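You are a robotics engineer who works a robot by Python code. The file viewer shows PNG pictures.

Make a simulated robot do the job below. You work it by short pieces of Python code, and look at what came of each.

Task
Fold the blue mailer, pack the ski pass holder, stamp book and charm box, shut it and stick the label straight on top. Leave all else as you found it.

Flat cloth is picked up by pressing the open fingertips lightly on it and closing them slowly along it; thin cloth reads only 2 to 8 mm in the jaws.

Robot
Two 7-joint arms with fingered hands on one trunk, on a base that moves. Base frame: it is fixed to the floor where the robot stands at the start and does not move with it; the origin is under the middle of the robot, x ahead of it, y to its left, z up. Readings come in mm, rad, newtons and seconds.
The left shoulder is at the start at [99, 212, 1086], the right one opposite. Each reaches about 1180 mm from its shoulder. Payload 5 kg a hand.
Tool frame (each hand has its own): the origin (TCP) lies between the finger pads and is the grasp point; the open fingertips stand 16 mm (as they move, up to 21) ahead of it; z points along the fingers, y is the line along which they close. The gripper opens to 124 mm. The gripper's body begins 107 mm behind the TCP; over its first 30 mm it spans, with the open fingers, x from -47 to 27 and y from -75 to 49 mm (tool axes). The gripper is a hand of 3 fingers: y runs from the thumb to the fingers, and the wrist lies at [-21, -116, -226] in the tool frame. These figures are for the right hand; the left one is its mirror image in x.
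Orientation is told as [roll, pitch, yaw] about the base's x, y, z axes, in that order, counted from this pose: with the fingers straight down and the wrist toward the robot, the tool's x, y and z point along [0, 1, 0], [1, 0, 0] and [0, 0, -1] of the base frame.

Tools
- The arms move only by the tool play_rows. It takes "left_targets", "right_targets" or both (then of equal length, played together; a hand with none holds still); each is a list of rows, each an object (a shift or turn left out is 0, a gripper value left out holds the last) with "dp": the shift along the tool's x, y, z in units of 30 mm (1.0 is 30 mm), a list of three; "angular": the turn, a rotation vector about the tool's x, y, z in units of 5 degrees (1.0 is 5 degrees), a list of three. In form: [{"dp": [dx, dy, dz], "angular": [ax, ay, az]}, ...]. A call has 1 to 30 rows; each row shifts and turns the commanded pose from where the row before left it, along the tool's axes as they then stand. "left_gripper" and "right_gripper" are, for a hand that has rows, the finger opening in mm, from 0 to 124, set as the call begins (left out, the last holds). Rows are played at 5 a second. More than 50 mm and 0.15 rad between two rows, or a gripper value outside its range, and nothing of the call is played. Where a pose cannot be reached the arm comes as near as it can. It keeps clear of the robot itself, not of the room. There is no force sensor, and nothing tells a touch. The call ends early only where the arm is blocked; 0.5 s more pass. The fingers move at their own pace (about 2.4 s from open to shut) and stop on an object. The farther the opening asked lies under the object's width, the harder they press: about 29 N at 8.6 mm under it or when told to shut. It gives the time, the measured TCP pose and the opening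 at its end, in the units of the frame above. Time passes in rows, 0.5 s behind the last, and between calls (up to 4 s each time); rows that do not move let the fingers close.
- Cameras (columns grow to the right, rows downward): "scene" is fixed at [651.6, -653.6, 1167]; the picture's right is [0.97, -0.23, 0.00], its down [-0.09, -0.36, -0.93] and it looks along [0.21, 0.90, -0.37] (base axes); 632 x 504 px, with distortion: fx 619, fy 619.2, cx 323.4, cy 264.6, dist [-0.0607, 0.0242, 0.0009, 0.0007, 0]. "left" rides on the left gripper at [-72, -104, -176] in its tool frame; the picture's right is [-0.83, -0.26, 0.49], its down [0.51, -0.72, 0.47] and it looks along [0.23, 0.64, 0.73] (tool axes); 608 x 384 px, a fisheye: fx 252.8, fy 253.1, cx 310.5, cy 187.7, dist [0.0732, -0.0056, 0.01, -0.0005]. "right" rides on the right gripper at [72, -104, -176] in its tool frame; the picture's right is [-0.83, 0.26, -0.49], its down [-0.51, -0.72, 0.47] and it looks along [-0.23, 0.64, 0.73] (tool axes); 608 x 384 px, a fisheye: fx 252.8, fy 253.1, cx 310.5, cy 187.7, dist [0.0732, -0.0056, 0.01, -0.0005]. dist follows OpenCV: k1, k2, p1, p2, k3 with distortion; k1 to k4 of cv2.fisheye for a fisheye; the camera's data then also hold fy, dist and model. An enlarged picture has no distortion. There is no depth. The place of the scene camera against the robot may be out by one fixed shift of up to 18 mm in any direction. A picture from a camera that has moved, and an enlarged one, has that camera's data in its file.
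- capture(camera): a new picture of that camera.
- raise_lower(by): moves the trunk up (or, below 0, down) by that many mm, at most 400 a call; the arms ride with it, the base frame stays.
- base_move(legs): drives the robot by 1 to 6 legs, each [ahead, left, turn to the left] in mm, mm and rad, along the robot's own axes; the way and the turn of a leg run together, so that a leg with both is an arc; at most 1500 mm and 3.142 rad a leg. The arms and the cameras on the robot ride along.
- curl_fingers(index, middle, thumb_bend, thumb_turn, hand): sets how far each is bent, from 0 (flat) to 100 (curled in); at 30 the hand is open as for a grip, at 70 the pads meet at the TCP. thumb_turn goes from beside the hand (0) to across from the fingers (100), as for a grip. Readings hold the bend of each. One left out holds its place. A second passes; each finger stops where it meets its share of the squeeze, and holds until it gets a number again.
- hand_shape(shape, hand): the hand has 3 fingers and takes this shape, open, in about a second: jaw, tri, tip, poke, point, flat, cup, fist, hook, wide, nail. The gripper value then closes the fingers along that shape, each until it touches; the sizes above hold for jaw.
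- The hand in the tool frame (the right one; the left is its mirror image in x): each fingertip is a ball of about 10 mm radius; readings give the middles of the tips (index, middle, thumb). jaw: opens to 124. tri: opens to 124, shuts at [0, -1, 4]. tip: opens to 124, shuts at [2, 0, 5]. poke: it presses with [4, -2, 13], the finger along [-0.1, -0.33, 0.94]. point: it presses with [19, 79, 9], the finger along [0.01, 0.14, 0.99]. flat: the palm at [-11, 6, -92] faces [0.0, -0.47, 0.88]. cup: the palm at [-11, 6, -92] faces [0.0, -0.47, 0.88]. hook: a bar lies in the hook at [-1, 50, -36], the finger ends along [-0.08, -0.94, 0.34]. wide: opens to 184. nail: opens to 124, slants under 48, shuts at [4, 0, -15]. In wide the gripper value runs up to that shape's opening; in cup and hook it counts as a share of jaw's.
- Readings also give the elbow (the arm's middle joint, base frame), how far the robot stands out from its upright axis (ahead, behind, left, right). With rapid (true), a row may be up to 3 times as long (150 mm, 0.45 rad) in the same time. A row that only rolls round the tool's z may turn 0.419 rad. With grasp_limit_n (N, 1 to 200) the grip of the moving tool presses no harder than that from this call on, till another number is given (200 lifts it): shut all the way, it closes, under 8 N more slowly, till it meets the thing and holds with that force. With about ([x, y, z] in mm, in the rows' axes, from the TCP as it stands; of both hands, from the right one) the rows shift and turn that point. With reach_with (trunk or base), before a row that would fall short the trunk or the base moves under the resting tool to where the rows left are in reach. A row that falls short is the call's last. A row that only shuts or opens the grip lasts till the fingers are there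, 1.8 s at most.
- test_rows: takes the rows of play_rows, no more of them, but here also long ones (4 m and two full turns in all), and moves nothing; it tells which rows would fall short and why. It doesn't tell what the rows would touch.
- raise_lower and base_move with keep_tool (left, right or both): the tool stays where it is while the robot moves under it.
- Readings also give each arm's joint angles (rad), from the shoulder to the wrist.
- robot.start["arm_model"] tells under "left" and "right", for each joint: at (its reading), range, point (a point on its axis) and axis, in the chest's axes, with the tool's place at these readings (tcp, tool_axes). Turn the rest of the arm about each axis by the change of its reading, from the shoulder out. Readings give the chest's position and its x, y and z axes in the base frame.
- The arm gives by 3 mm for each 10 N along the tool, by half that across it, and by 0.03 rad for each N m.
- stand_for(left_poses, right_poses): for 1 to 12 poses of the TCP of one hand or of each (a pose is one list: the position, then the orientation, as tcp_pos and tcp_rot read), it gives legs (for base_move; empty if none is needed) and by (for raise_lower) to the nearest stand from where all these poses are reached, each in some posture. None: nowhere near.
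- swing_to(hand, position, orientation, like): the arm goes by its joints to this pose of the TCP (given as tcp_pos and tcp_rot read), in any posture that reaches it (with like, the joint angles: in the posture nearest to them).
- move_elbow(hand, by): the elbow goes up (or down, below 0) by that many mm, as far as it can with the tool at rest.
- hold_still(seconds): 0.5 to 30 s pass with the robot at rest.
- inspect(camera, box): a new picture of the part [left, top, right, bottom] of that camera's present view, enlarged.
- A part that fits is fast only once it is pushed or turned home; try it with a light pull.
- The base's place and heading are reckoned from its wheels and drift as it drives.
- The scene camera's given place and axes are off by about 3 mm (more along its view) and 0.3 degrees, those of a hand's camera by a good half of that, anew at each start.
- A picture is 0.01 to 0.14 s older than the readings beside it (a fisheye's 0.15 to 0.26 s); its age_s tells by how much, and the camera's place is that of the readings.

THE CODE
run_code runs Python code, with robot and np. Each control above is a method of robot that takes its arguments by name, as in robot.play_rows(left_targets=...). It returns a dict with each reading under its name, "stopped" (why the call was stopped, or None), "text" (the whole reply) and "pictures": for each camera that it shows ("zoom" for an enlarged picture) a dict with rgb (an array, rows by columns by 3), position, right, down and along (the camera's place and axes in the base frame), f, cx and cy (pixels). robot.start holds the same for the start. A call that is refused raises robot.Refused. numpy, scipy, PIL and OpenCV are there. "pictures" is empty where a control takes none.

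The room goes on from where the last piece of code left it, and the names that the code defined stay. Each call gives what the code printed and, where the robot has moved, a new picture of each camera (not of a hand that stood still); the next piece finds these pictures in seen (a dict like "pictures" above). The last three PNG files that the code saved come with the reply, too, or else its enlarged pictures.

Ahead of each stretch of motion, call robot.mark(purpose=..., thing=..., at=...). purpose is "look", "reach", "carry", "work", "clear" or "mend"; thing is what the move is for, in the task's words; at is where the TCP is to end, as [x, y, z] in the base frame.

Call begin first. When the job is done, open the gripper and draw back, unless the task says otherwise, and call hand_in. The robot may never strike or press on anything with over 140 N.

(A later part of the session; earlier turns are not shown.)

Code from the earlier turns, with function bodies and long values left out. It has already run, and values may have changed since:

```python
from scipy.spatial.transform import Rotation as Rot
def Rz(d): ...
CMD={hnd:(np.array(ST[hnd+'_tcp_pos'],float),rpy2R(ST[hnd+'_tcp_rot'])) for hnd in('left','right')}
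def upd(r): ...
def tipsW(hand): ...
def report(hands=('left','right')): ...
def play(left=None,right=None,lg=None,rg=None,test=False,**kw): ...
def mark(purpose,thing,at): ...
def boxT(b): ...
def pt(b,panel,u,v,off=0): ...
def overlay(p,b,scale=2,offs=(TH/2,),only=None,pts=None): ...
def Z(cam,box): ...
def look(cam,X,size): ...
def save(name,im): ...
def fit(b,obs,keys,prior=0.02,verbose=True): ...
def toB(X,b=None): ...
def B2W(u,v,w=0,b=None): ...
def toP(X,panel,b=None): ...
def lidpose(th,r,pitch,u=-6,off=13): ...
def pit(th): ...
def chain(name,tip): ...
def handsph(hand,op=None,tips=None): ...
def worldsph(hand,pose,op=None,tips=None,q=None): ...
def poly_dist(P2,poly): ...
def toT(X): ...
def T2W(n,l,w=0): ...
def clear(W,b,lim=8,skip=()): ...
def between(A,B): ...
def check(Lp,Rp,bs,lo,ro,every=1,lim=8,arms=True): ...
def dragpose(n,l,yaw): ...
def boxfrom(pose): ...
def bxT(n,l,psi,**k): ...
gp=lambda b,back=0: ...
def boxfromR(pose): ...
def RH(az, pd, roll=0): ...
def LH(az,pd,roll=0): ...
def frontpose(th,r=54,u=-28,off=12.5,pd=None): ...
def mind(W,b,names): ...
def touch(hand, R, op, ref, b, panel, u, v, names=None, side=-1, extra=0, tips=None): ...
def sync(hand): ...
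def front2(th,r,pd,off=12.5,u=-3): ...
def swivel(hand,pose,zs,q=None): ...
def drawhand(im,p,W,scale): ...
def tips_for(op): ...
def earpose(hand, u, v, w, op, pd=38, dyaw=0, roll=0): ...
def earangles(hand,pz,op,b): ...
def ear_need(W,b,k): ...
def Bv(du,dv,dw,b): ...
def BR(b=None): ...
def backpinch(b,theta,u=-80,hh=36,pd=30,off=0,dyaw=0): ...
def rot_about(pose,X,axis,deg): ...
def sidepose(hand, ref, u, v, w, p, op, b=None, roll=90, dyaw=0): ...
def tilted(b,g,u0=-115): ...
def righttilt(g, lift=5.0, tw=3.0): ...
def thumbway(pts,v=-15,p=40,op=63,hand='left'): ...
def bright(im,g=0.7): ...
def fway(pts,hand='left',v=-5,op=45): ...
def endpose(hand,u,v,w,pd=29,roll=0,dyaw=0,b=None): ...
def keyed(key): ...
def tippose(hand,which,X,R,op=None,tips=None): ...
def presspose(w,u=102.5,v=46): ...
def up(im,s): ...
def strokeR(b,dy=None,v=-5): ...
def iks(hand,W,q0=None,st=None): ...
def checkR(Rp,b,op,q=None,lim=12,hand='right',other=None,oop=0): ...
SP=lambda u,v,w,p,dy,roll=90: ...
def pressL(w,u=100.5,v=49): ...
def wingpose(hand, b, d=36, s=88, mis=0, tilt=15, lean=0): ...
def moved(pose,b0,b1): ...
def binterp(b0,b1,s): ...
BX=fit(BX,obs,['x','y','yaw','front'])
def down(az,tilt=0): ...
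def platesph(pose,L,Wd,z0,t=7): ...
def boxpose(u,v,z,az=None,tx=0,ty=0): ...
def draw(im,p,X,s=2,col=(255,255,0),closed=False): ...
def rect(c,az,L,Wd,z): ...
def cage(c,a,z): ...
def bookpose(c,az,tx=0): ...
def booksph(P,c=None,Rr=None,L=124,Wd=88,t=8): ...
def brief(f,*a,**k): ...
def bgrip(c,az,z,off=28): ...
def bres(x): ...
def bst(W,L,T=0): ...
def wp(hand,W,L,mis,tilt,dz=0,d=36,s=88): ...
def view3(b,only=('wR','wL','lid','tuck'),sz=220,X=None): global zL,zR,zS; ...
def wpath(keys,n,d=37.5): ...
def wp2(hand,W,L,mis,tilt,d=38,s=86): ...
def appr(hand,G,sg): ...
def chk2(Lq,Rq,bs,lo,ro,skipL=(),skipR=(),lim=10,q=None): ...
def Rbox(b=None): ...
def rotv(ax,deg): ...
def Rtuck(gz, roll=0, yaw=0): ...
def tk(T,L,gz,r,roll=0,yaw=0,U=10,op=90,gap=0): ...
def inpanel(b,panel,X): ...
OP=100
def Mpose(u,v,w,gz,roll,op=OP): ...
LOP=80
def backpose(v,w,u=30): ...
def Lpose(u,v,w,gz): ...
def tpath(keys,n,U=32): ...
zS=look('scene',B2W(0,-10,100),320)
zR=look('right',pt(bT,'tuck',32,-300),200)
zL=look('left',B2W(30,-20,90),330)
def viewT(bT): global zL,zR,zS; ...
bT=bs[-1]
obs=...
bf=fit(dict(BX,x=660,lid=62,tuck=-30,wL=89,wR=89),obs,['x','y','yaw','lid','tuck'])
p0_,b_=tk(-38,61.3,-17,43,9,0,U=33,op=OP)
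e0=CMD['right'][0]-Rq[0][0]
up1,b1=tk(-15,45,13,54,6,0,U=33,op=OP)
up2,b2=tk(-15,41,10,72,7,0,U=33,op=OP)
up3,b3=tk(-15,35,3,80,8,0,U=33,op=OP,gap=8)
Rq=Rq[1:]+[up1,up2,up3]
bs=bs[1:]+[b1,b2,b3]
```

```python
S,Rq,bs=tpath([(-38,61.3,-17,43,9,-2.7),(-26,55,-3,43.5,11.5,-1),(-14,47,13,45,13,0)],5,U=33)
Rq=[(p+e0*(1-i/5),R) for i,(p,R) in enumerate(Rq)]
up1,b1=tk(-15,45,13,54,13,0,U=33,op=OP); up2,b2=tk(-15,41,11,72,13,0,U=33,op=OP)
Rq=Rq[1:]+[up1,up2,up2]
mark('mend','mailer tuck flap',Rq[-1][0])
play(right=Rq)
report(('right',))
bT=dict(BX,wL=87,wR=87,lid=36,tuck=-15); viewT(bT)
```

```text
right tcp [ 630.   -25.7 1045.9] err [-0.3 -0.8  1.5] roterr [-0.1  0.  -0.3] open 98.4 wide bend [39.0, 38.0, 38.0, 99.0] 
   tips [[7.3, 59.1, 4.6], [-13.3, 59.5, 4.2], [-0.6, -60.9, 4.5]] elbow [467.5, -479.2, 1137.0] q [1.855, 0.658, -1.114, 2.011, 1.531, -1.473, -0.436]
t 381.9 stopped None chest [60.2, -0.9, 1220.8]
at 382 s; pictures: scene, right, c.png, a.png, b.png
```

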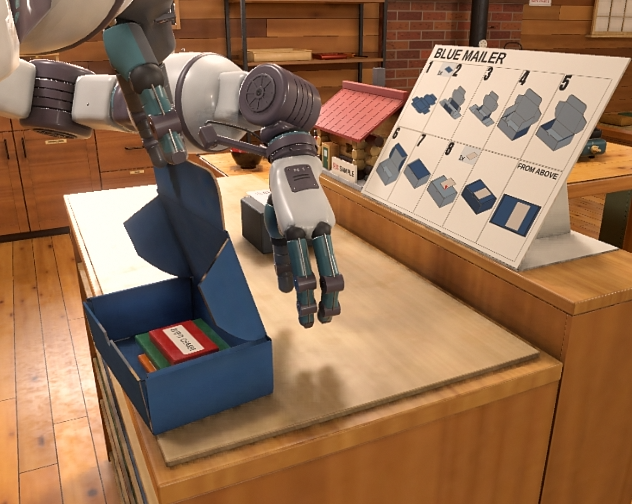

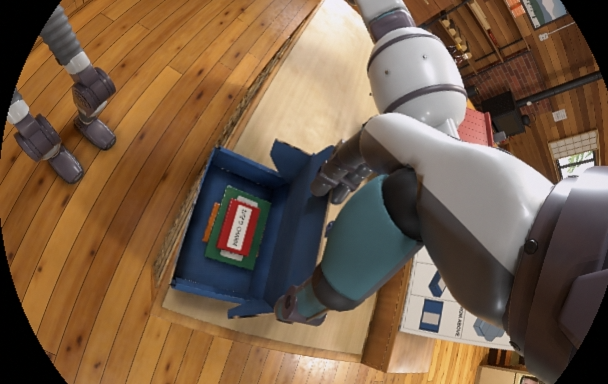

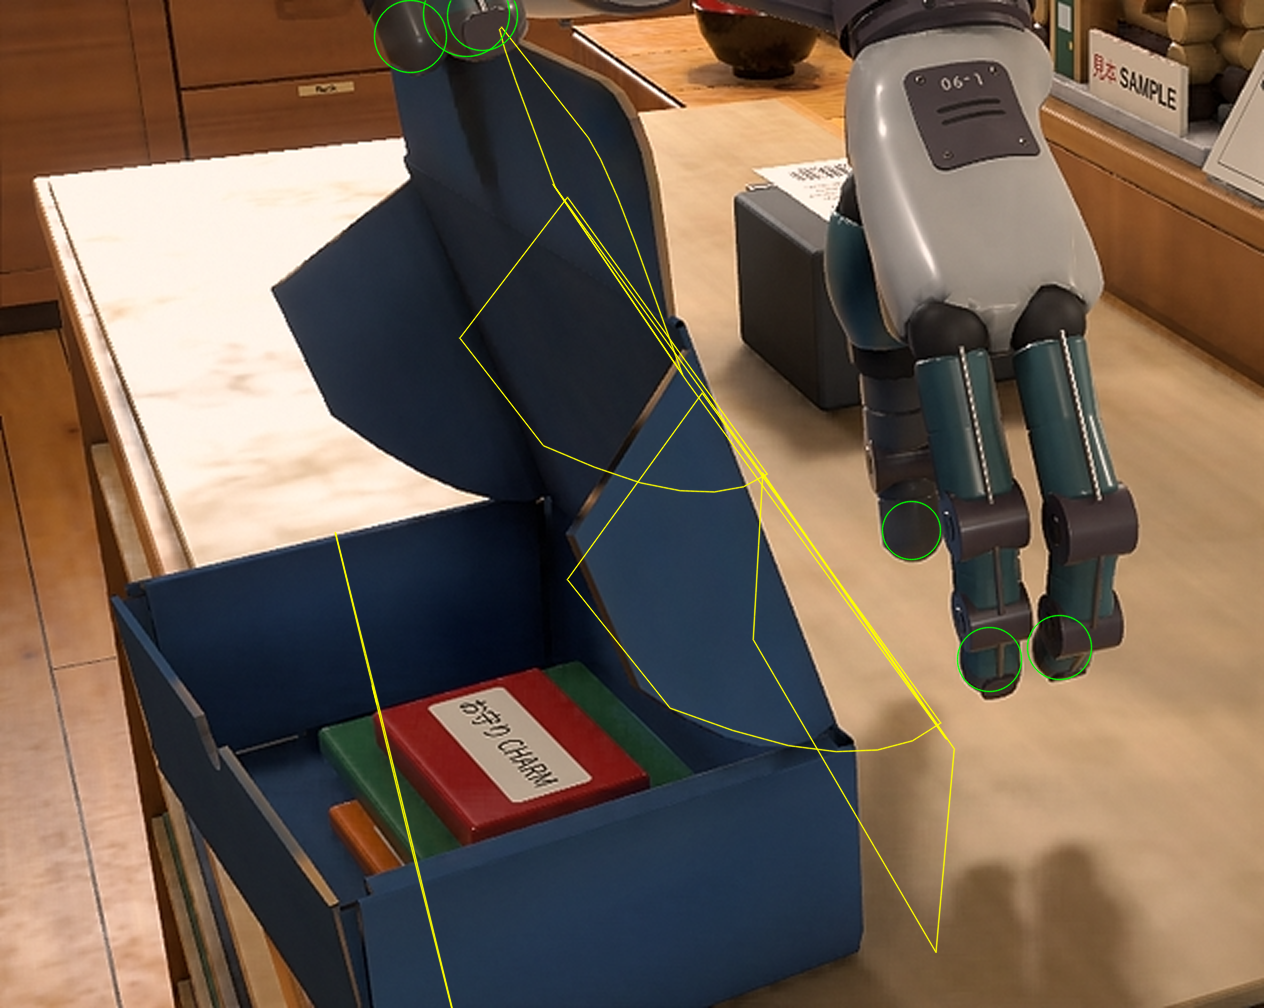

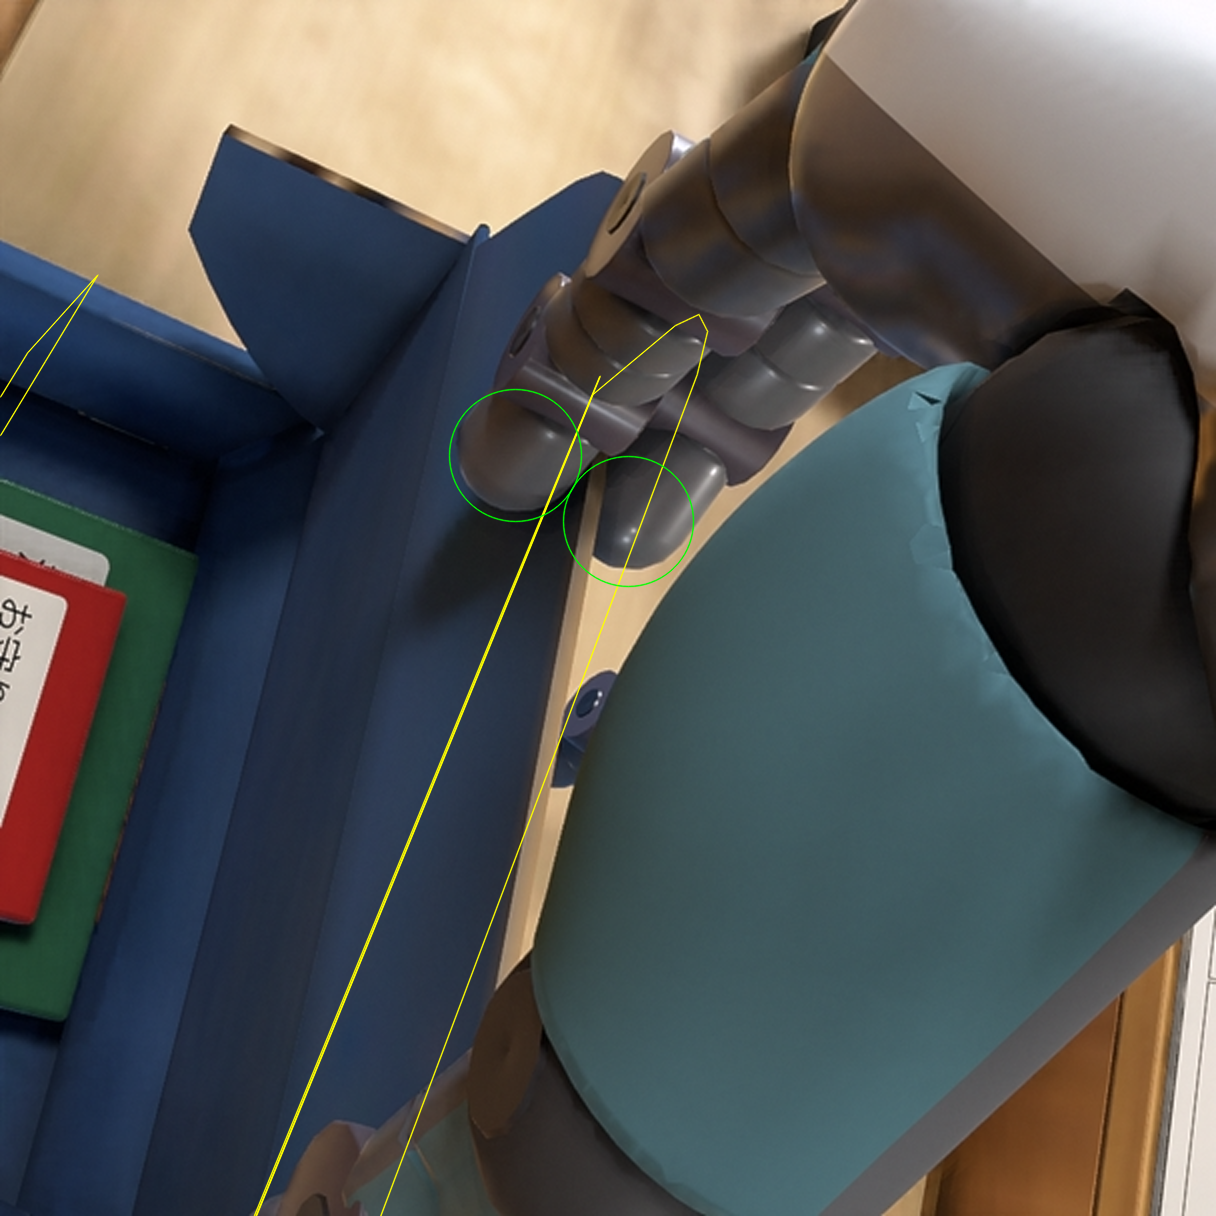

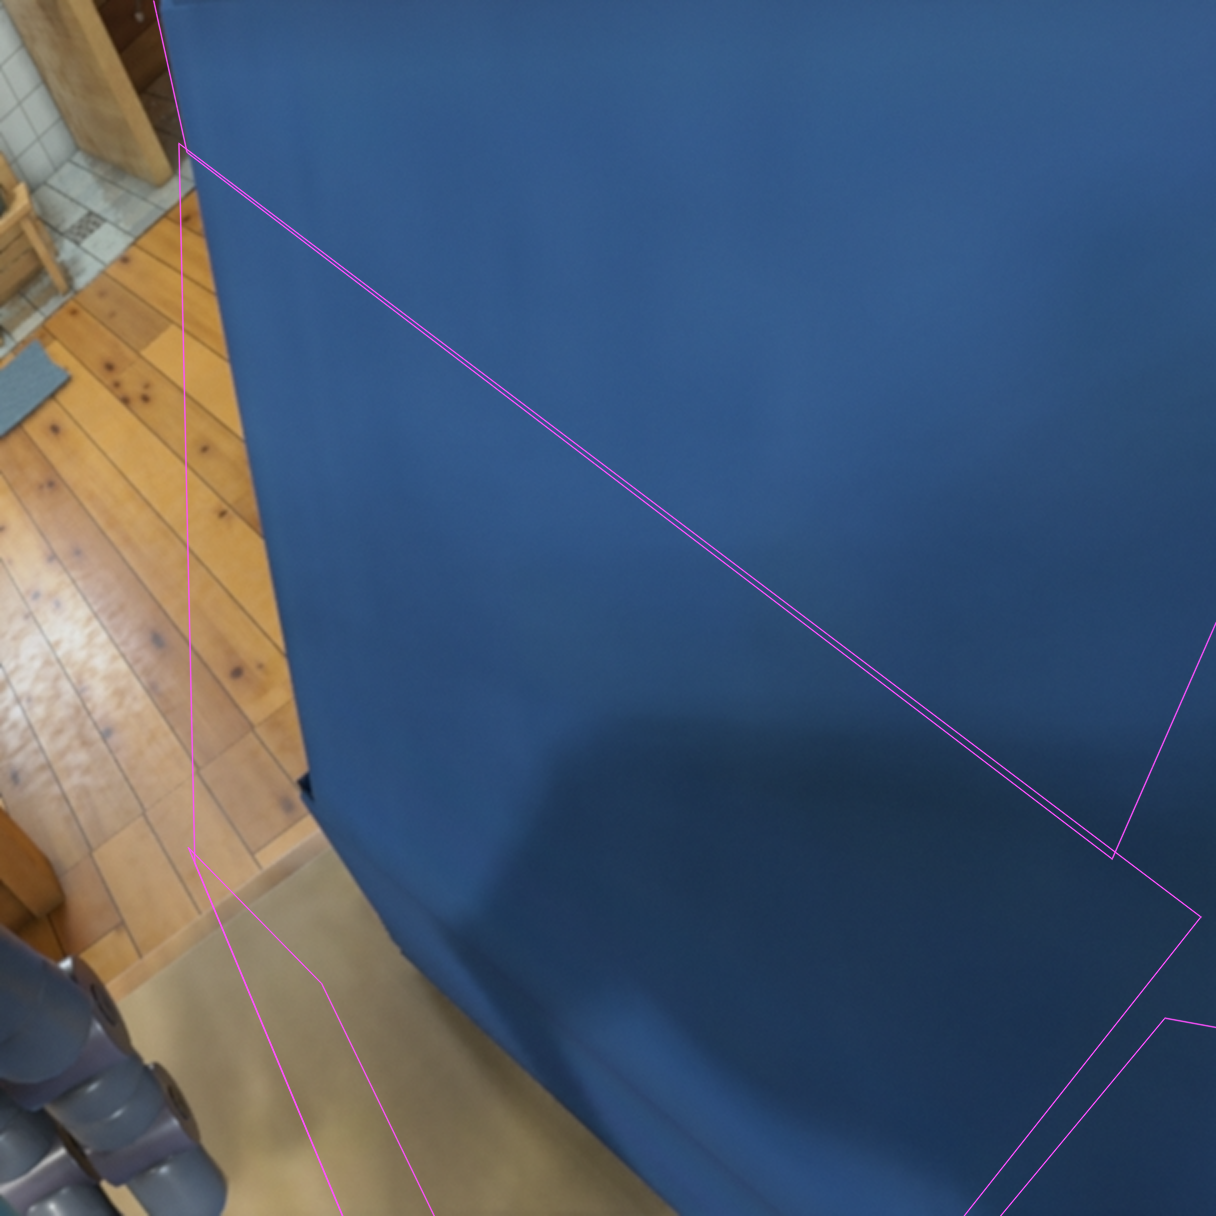

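```python
import inspect as _i
print(BX); report(['left','right'])
```

```text
{'x': 661.3, 'y': 3.8, 'z': 791.2, 'yaw': 97.5, 'back': 84.01193712372482, 'lid': 0.18980030147348104, 'tuck': 0, 'front': 83.85006644371161, 'feL': 92.74914146758677, 'feR': 90, 'beL': 92.85498961589965, 'beR': 90, 'oL': 90.44500853983524, 'sL': 82, 'iL': 97, 'rx': 0, 'ry': 0, 'oR': 90, 'sR': 84, 'iR': 95}
left tcp [772.3  40.9 840.9] err [ 1.5 -0.7 -2. ] roterr [ 0.1 -0.3 -0.2] open 81.2 wide bend [44.0, 44.0, 44.0, 100.0] 
   tips [[-8.0, 49.8, 4.6], [14.6, 50.4, 4.6], [0.6, -49.9, 3.6]] elbow [451.8, 461.3, 1049.5] q [1.637, 0.618, -1.203, 1.531, 1.583, -1.115, -0.663]
right tcp [ 630.   -25.7 1045.9] err [-0.3 -0.8  1.5] roterr [-0.1  0.  -0.3] open 98.4 wide bend [39.0, 38.0, 38.0, 99.0] 
   tips [[7.3, 59.1, 4.6], [-13.3, 59.5, 4.2], [-0.6, -60.9, 4.5]] elbow [467.5, -479.2, 1137.0] q [1.855, 0.658, -1.114, 2.011, 1.531, -1.473, -0.436]
t 381.9 stopped None chest [60.2, -0.9, 1220.8]
at 382 s; pictures: none, as the robot has not moved
```

```python
zS=look('scene',B2W(0,30,100),340); save('c.png',overlay(zS,None))
zR=look('right',B2W(0,30,130),300); save('a.png',overlay(zR,None))
zL=look('left',B2W(0,30,130),300); save('b.png',overlay(zL,None))
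print(zS['rgb'].shape,zR['rgb'].shape)
```

```text
(504, 632, 3) (608, 608, 3)
at 382 s; pictures: c.png, a.png, b.png
```

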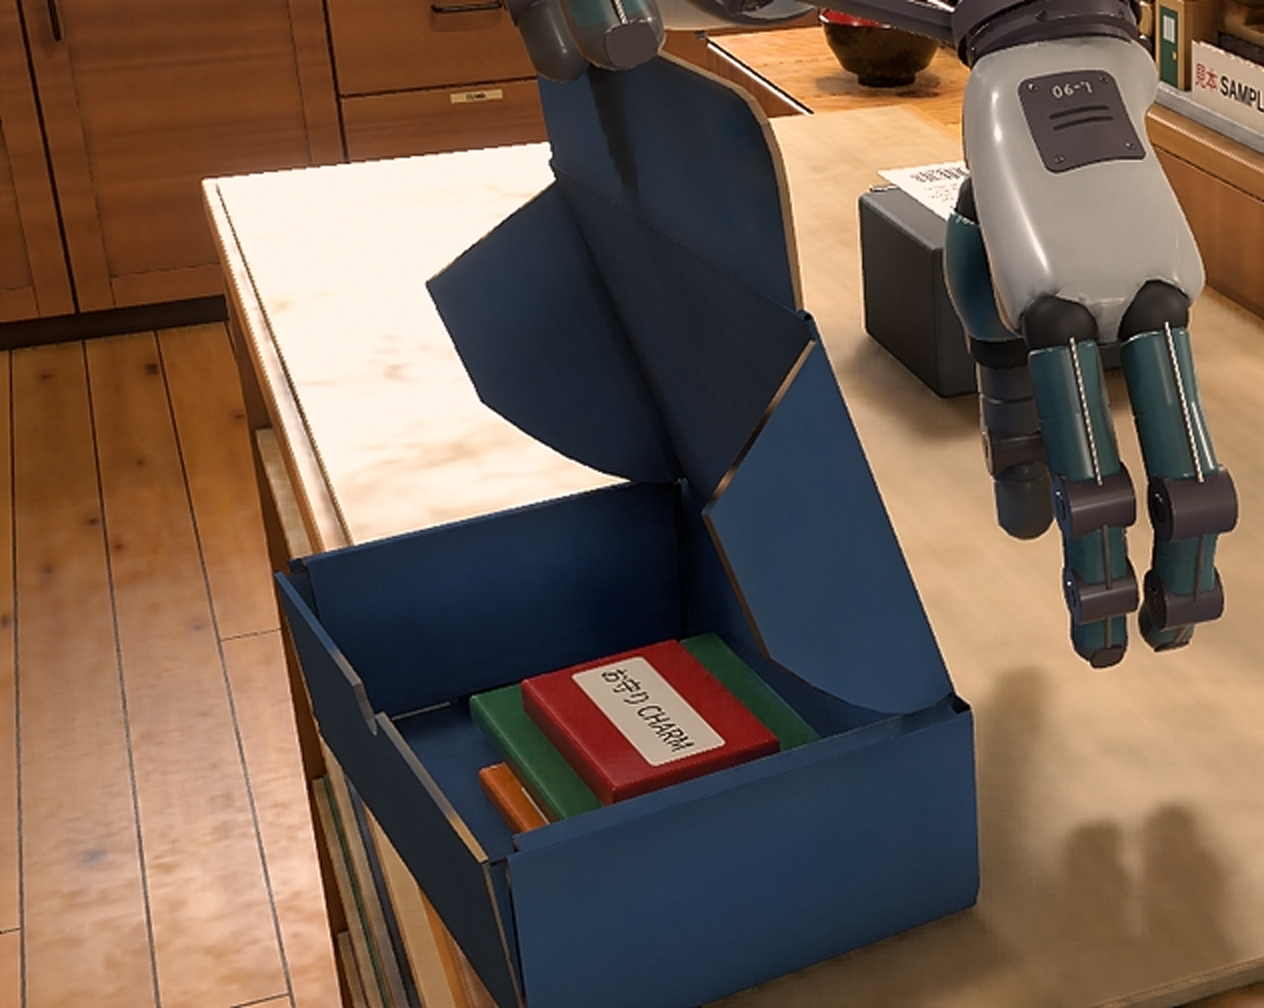

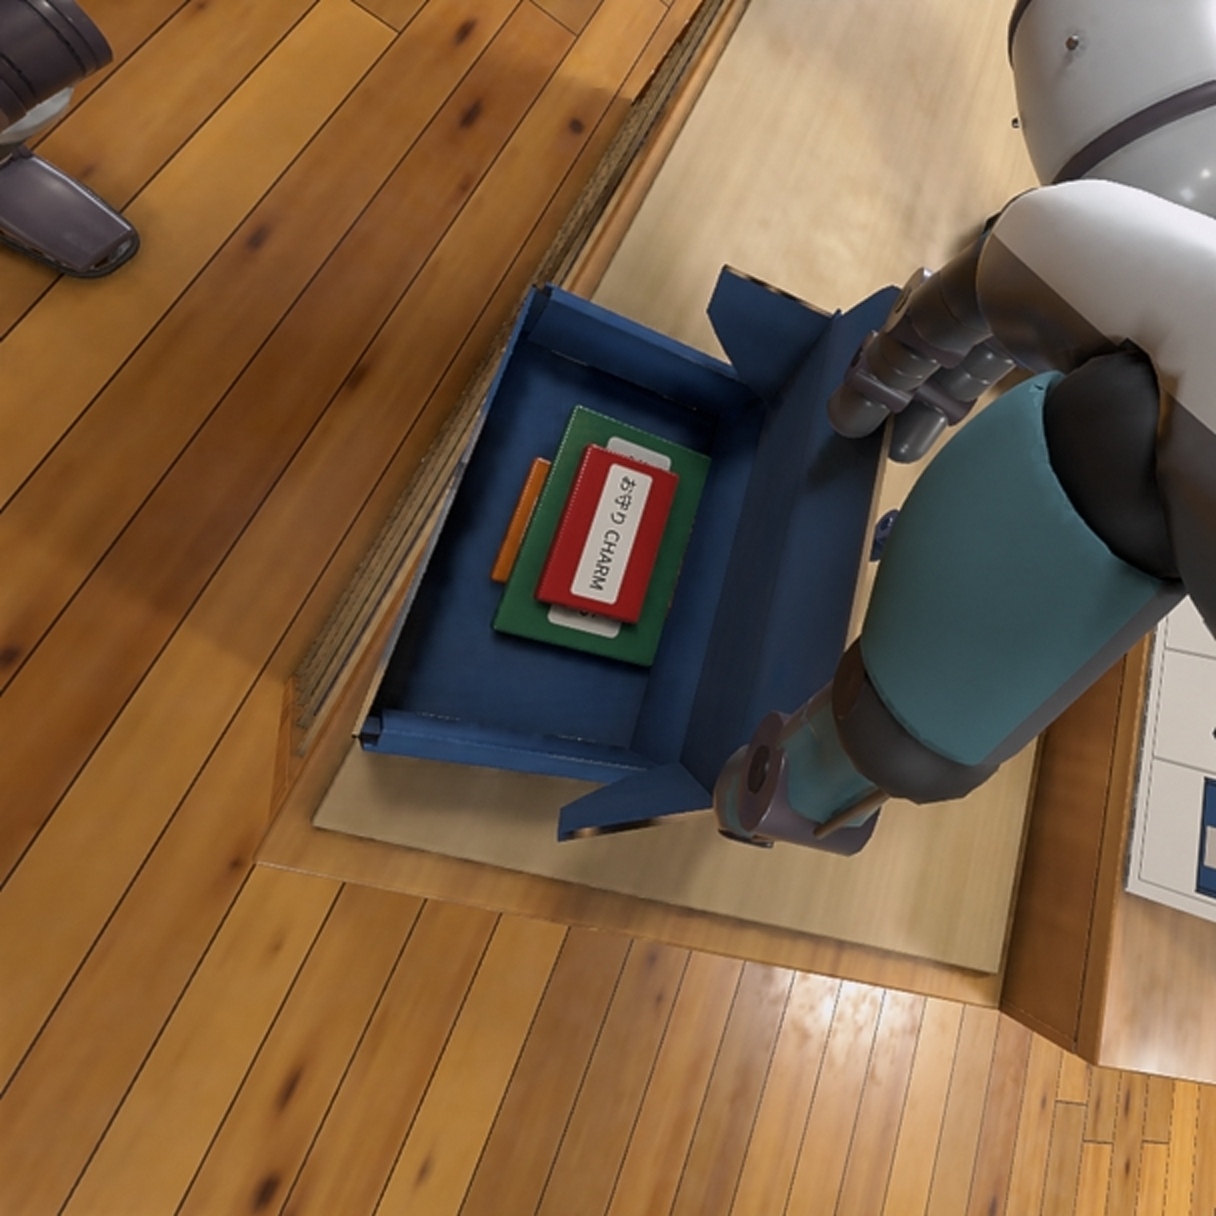

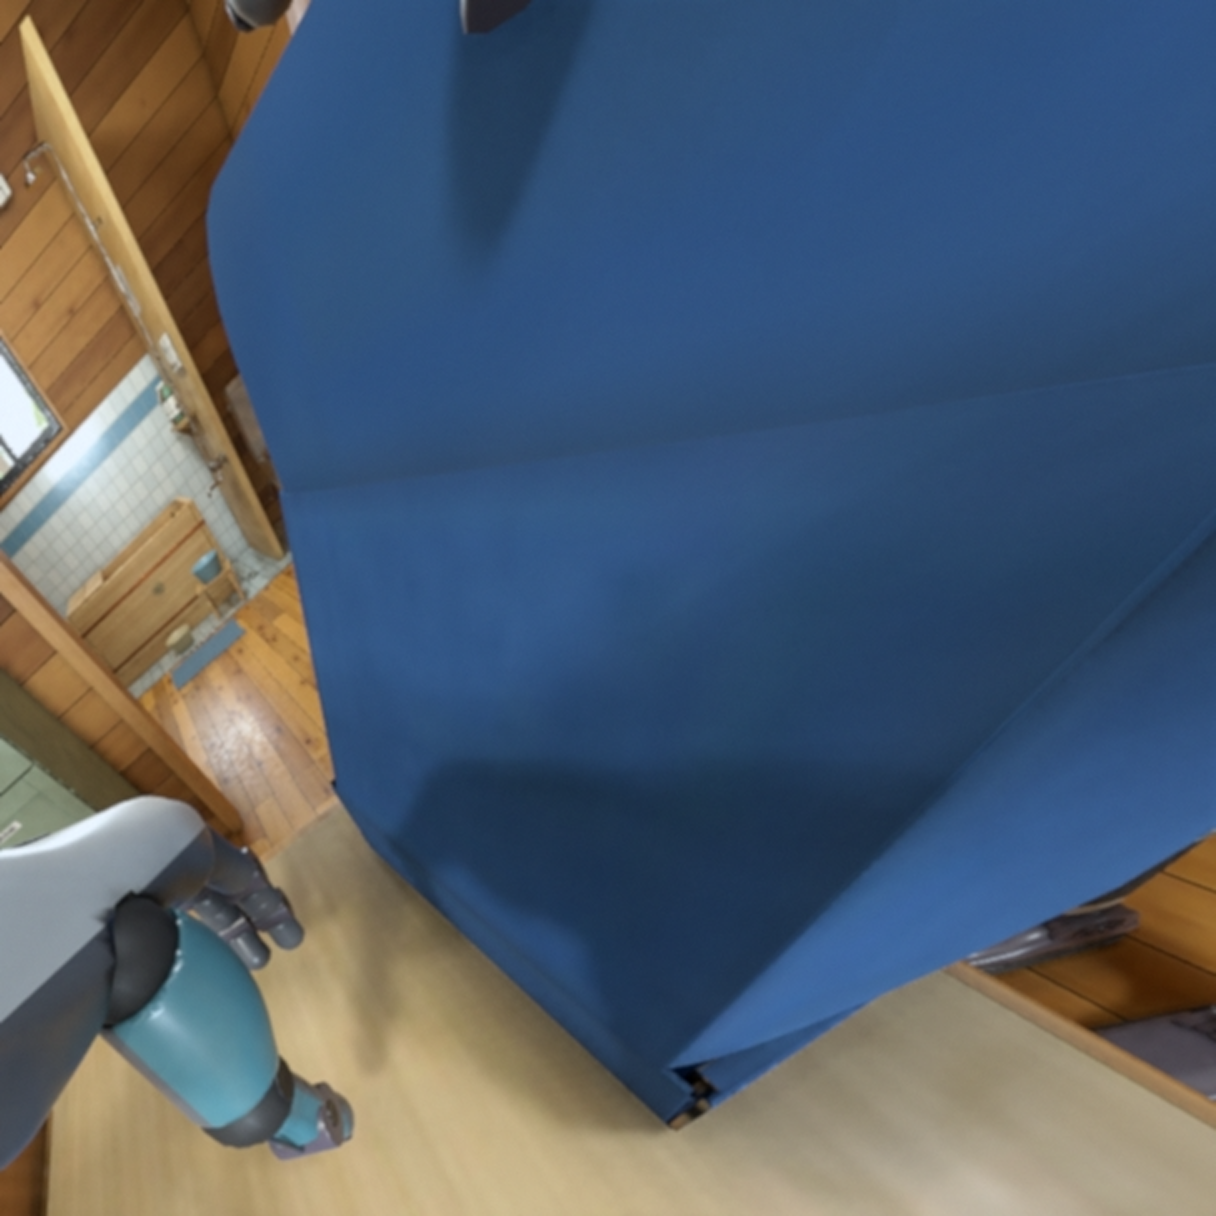

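```python
obs=[(zS,'lid',-97.5,-258,0,(808,315)),(zS,'lid',97.5,-258,1,(552,160)),(zS,'wR',-151,-233.5,0,(706,512)),(zS,'wL',151,-233.5,0,(428,284)),
(zS,'oR',-171.5,-67.7,-1,(972,712)),(zS,'oR',-108,-67.7,-1,(977,903)),(zS,'oR',-171.5,67.7,-1,(510,856)),(zS,'front',105,129,-1,(277,574)),(zS,'front',-105,129,0,(485,862)),(zS,'back',105,-129,1,(683,480)),
(zR,'front',105,129,0,(533,287)),(zR,'front',-105,129,0,(358,737)),(zR,'wL',151,-233.5,0,(725,267)),(zR,'wR',-151,-233.5,0,(560,840)),(zR,'lid',97.5,-258,1,(840,312)),
(zL,'lid',-97.5,-258,-1,(283,490)),(zL,'lid',97.5,-129,-1,(668,1070)),(zL,'back',105,-66,-1,(672,1127)),(zS,'tuck',-92.5,-294,0,(787,190))]
b0=dict(BX,x=615,y=0,yaw=108,lid=25,tuck=-15,wL=75,wR=75)
bT=fit(b0,obs,['x','y','z','yaw','rx','ry','lid','tuck','wL','wR'])
save('c.png',overlay(zS,bT,only=('wR','wL','lid','tuck','front','back','oR','oL'),pts=np.vstack([tipsW('right'),tipsW('left')])))
save('a.png',overlay(zR,bT,only=('wR','wL','lid','tuck','front','back','oR','oL'),pts=tipsW('right')))
save('b.png',overlay(zL,bT,only=('wR','wL','lid','tuck','front','back','oR','oL'),offs=(-1.4,)))
for u,v in ((108,66),(-108,66),(-108,-66),(108,-66)): X=pt(bT,'base',u,v); print(u,v,X.round(1),np.round(toT(X),1))
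for X in tipsW('right'): print(inpanel(bT,'tuck',X))
```

```text
{'x': 618.2, 'y': -5.9, 'z': 791.3, 'yaw': 110.4, 'rx': -1.0, 'ry': -0.1, 'lid': 23.7, 'tuck': -15.9, 'wL': 70.5, 'wR': 69.1} res [1.1 1.  0.8 0.8 1.1 1.7 1.5 1.3 1.1 4.3 1.  0.7 0.4 1.8 1.6 6.5 4.6 1.7 1.8]
108 66 [518.7  72.4 788.9] [[-29.7   0.1 788.9]]
-108 66 [ 594.  -130.1  788.7] [[  -2.6 -214.2  788.7]]
-108 -66 [717.7 -84.1 791. ] [[ 128.4 -197.6  791. ]]
108 -66 [642.4 118.4 791.2] [[101.3  16.7 791.2]]
[[  33.4 -309.7   14.2]]
[[  29.3 -312.9   -5.7]]
[[ -80.9 -339.2   37.1]]
at 382 s; pictures: c.png, a.png, b.png
```

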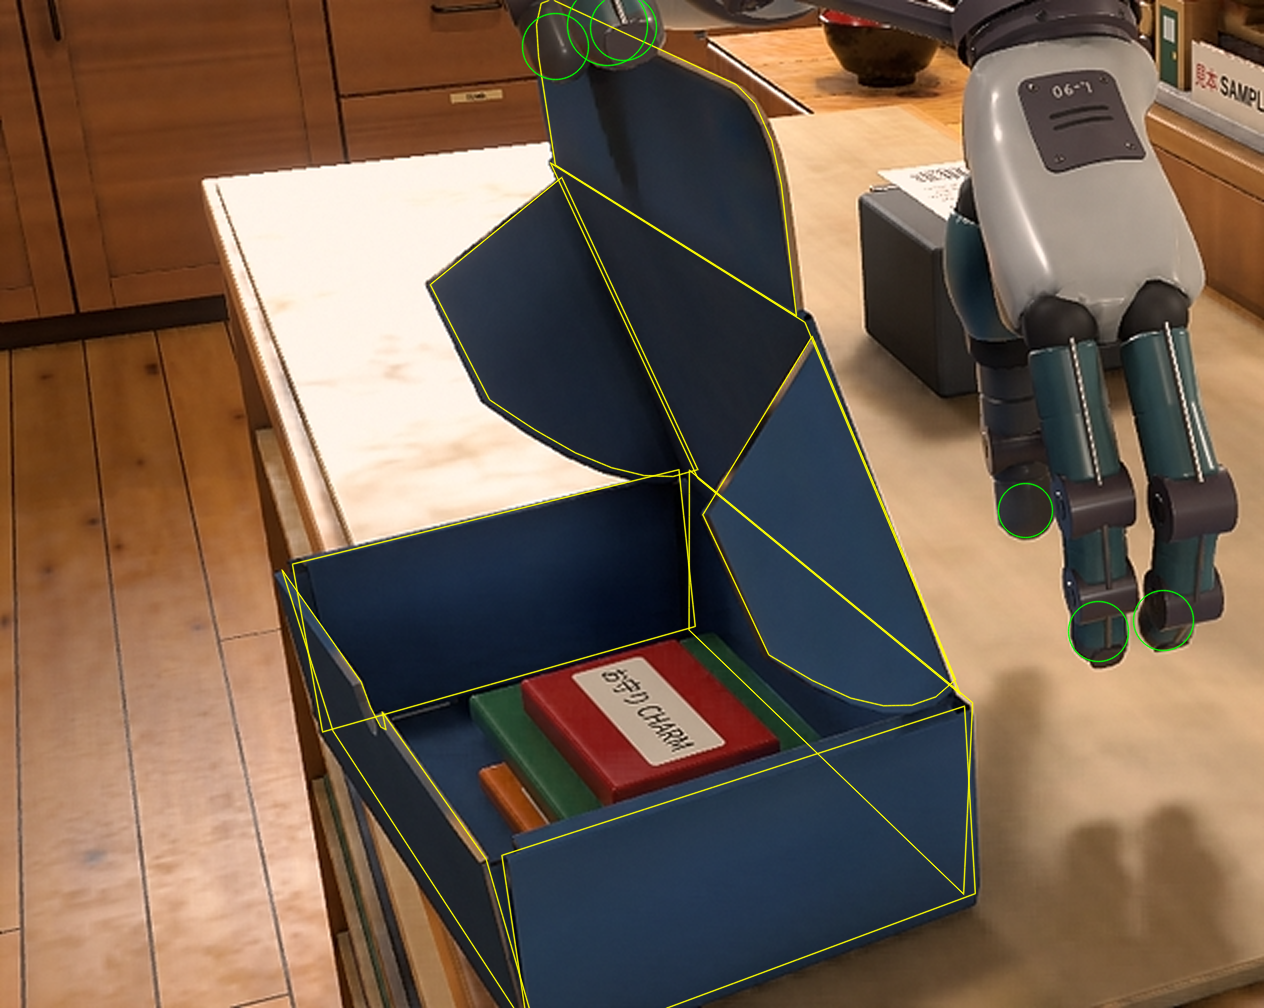

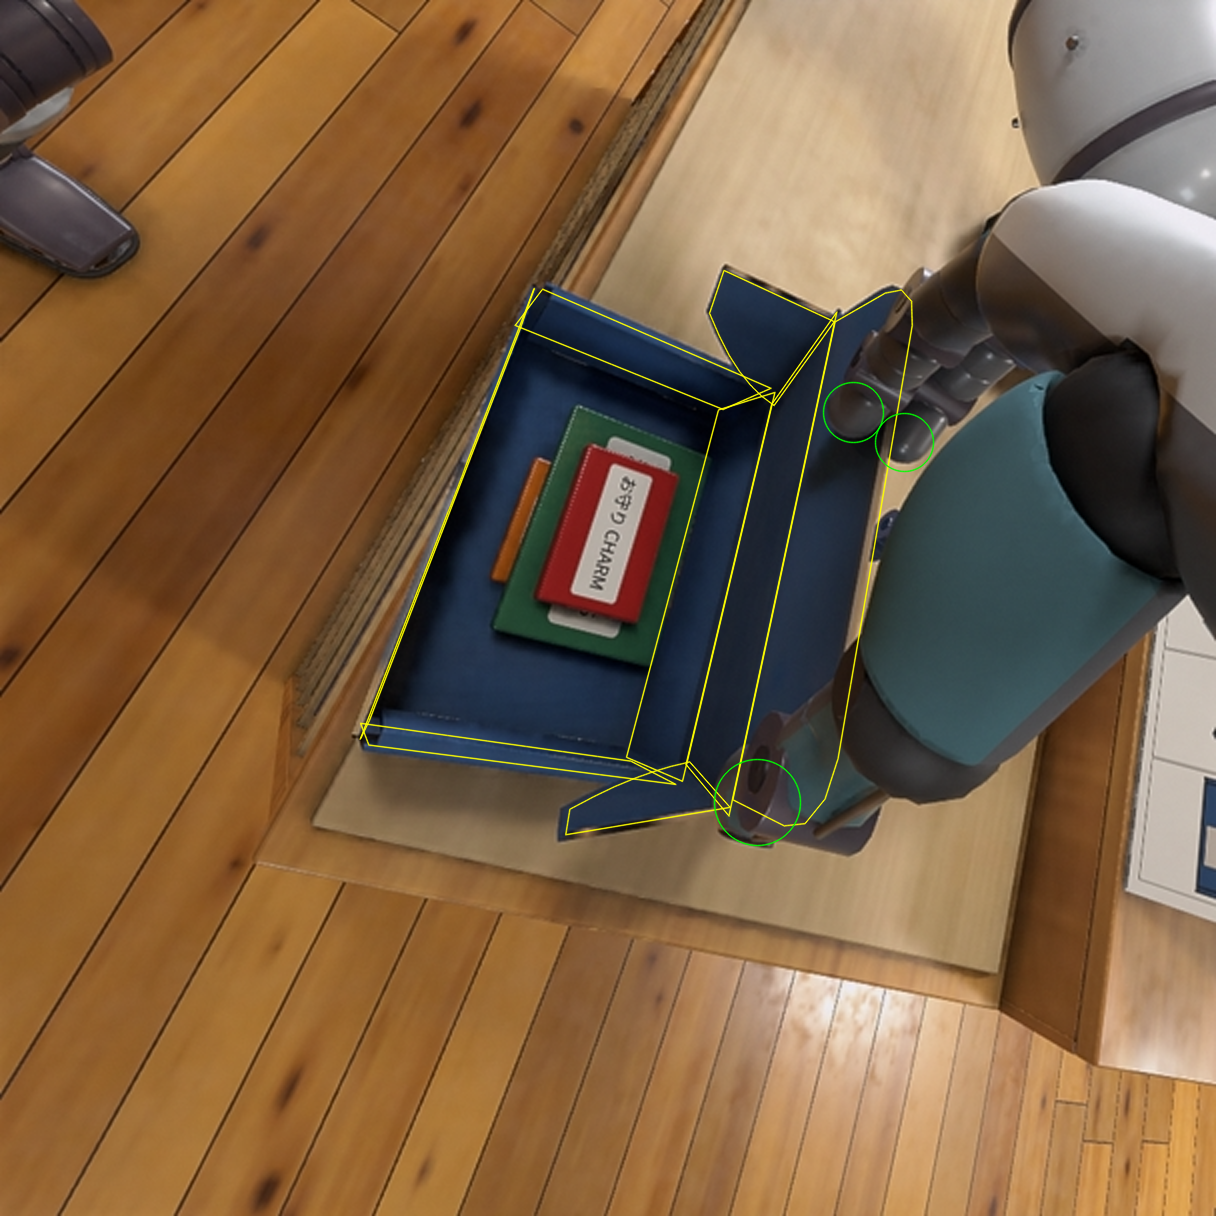

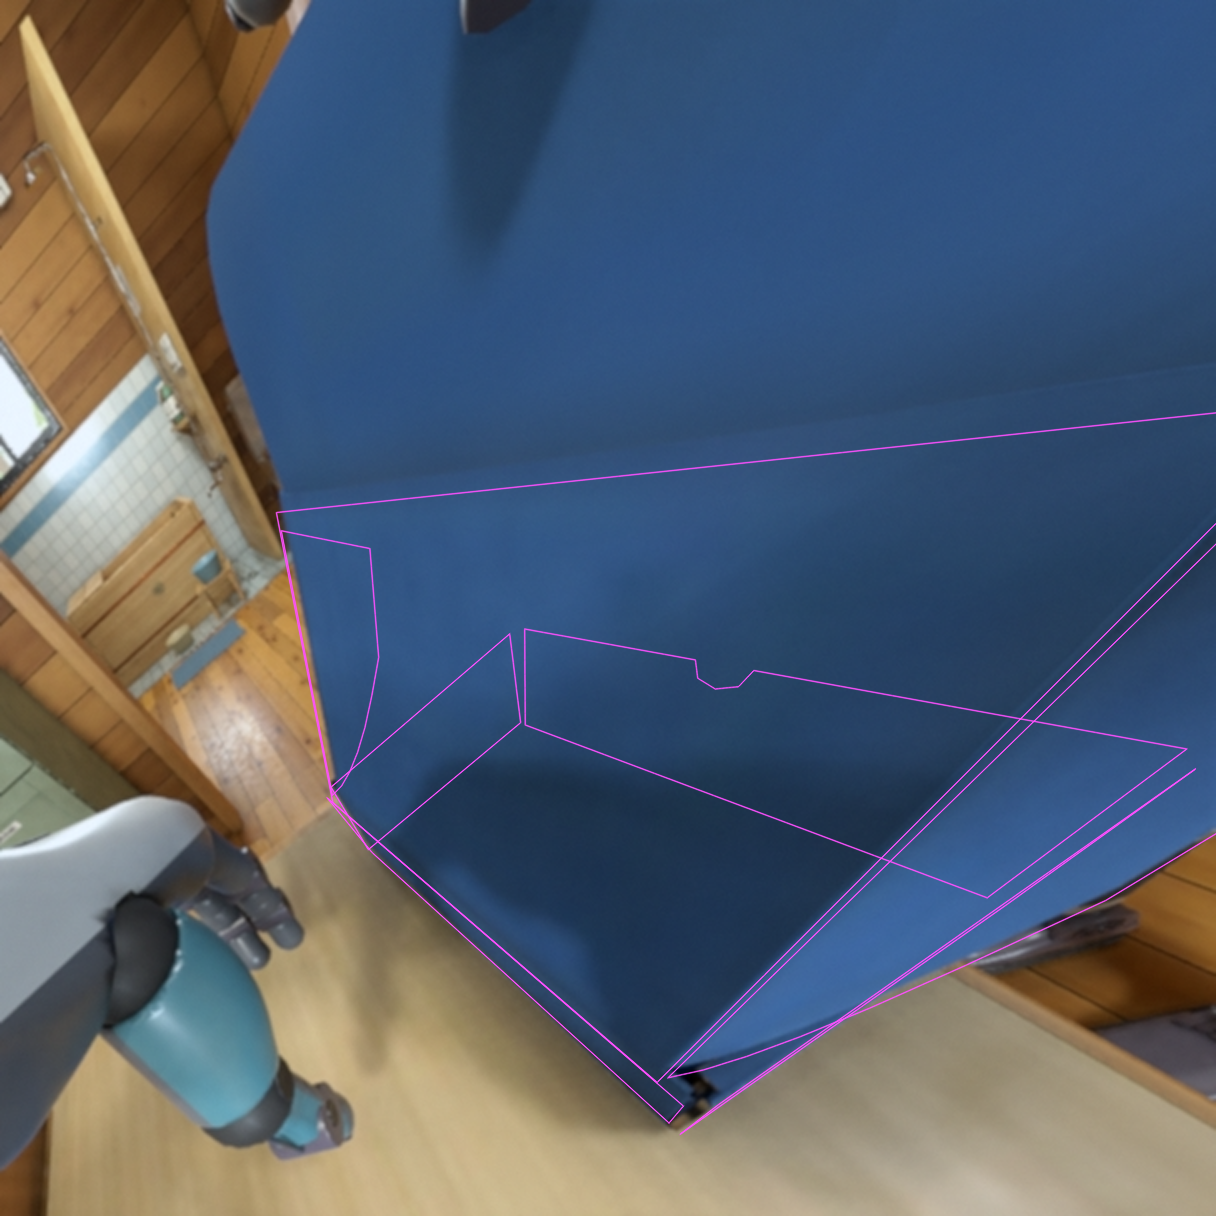

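```python
print(tips_for(100), tips_for(81))
z1=look('scene',pt(bT,'lid',-97,-135),70); save('a.png',up(bright(z1['rgb']),2) if False else overlay(z1,None))
z2=look('scene',pt(bT,'lid',97,-135),70); save('b.png',overlay(z2,None))
z3=look('right',pt(bT,'lid',0,-135),170); save('c.png',overlay(z3,None))
```

```text
[[  8.7  59.3   4.2]
 [-16.   60.    4.7]
 [  0.  -60.5   2.9]] [[  8.7  49.8   4.3]
 [-16.   50.5   4.8]
 [  0.  -51.    3. ]]
at 382 s; pictures: a.png, b.png, c.png
```

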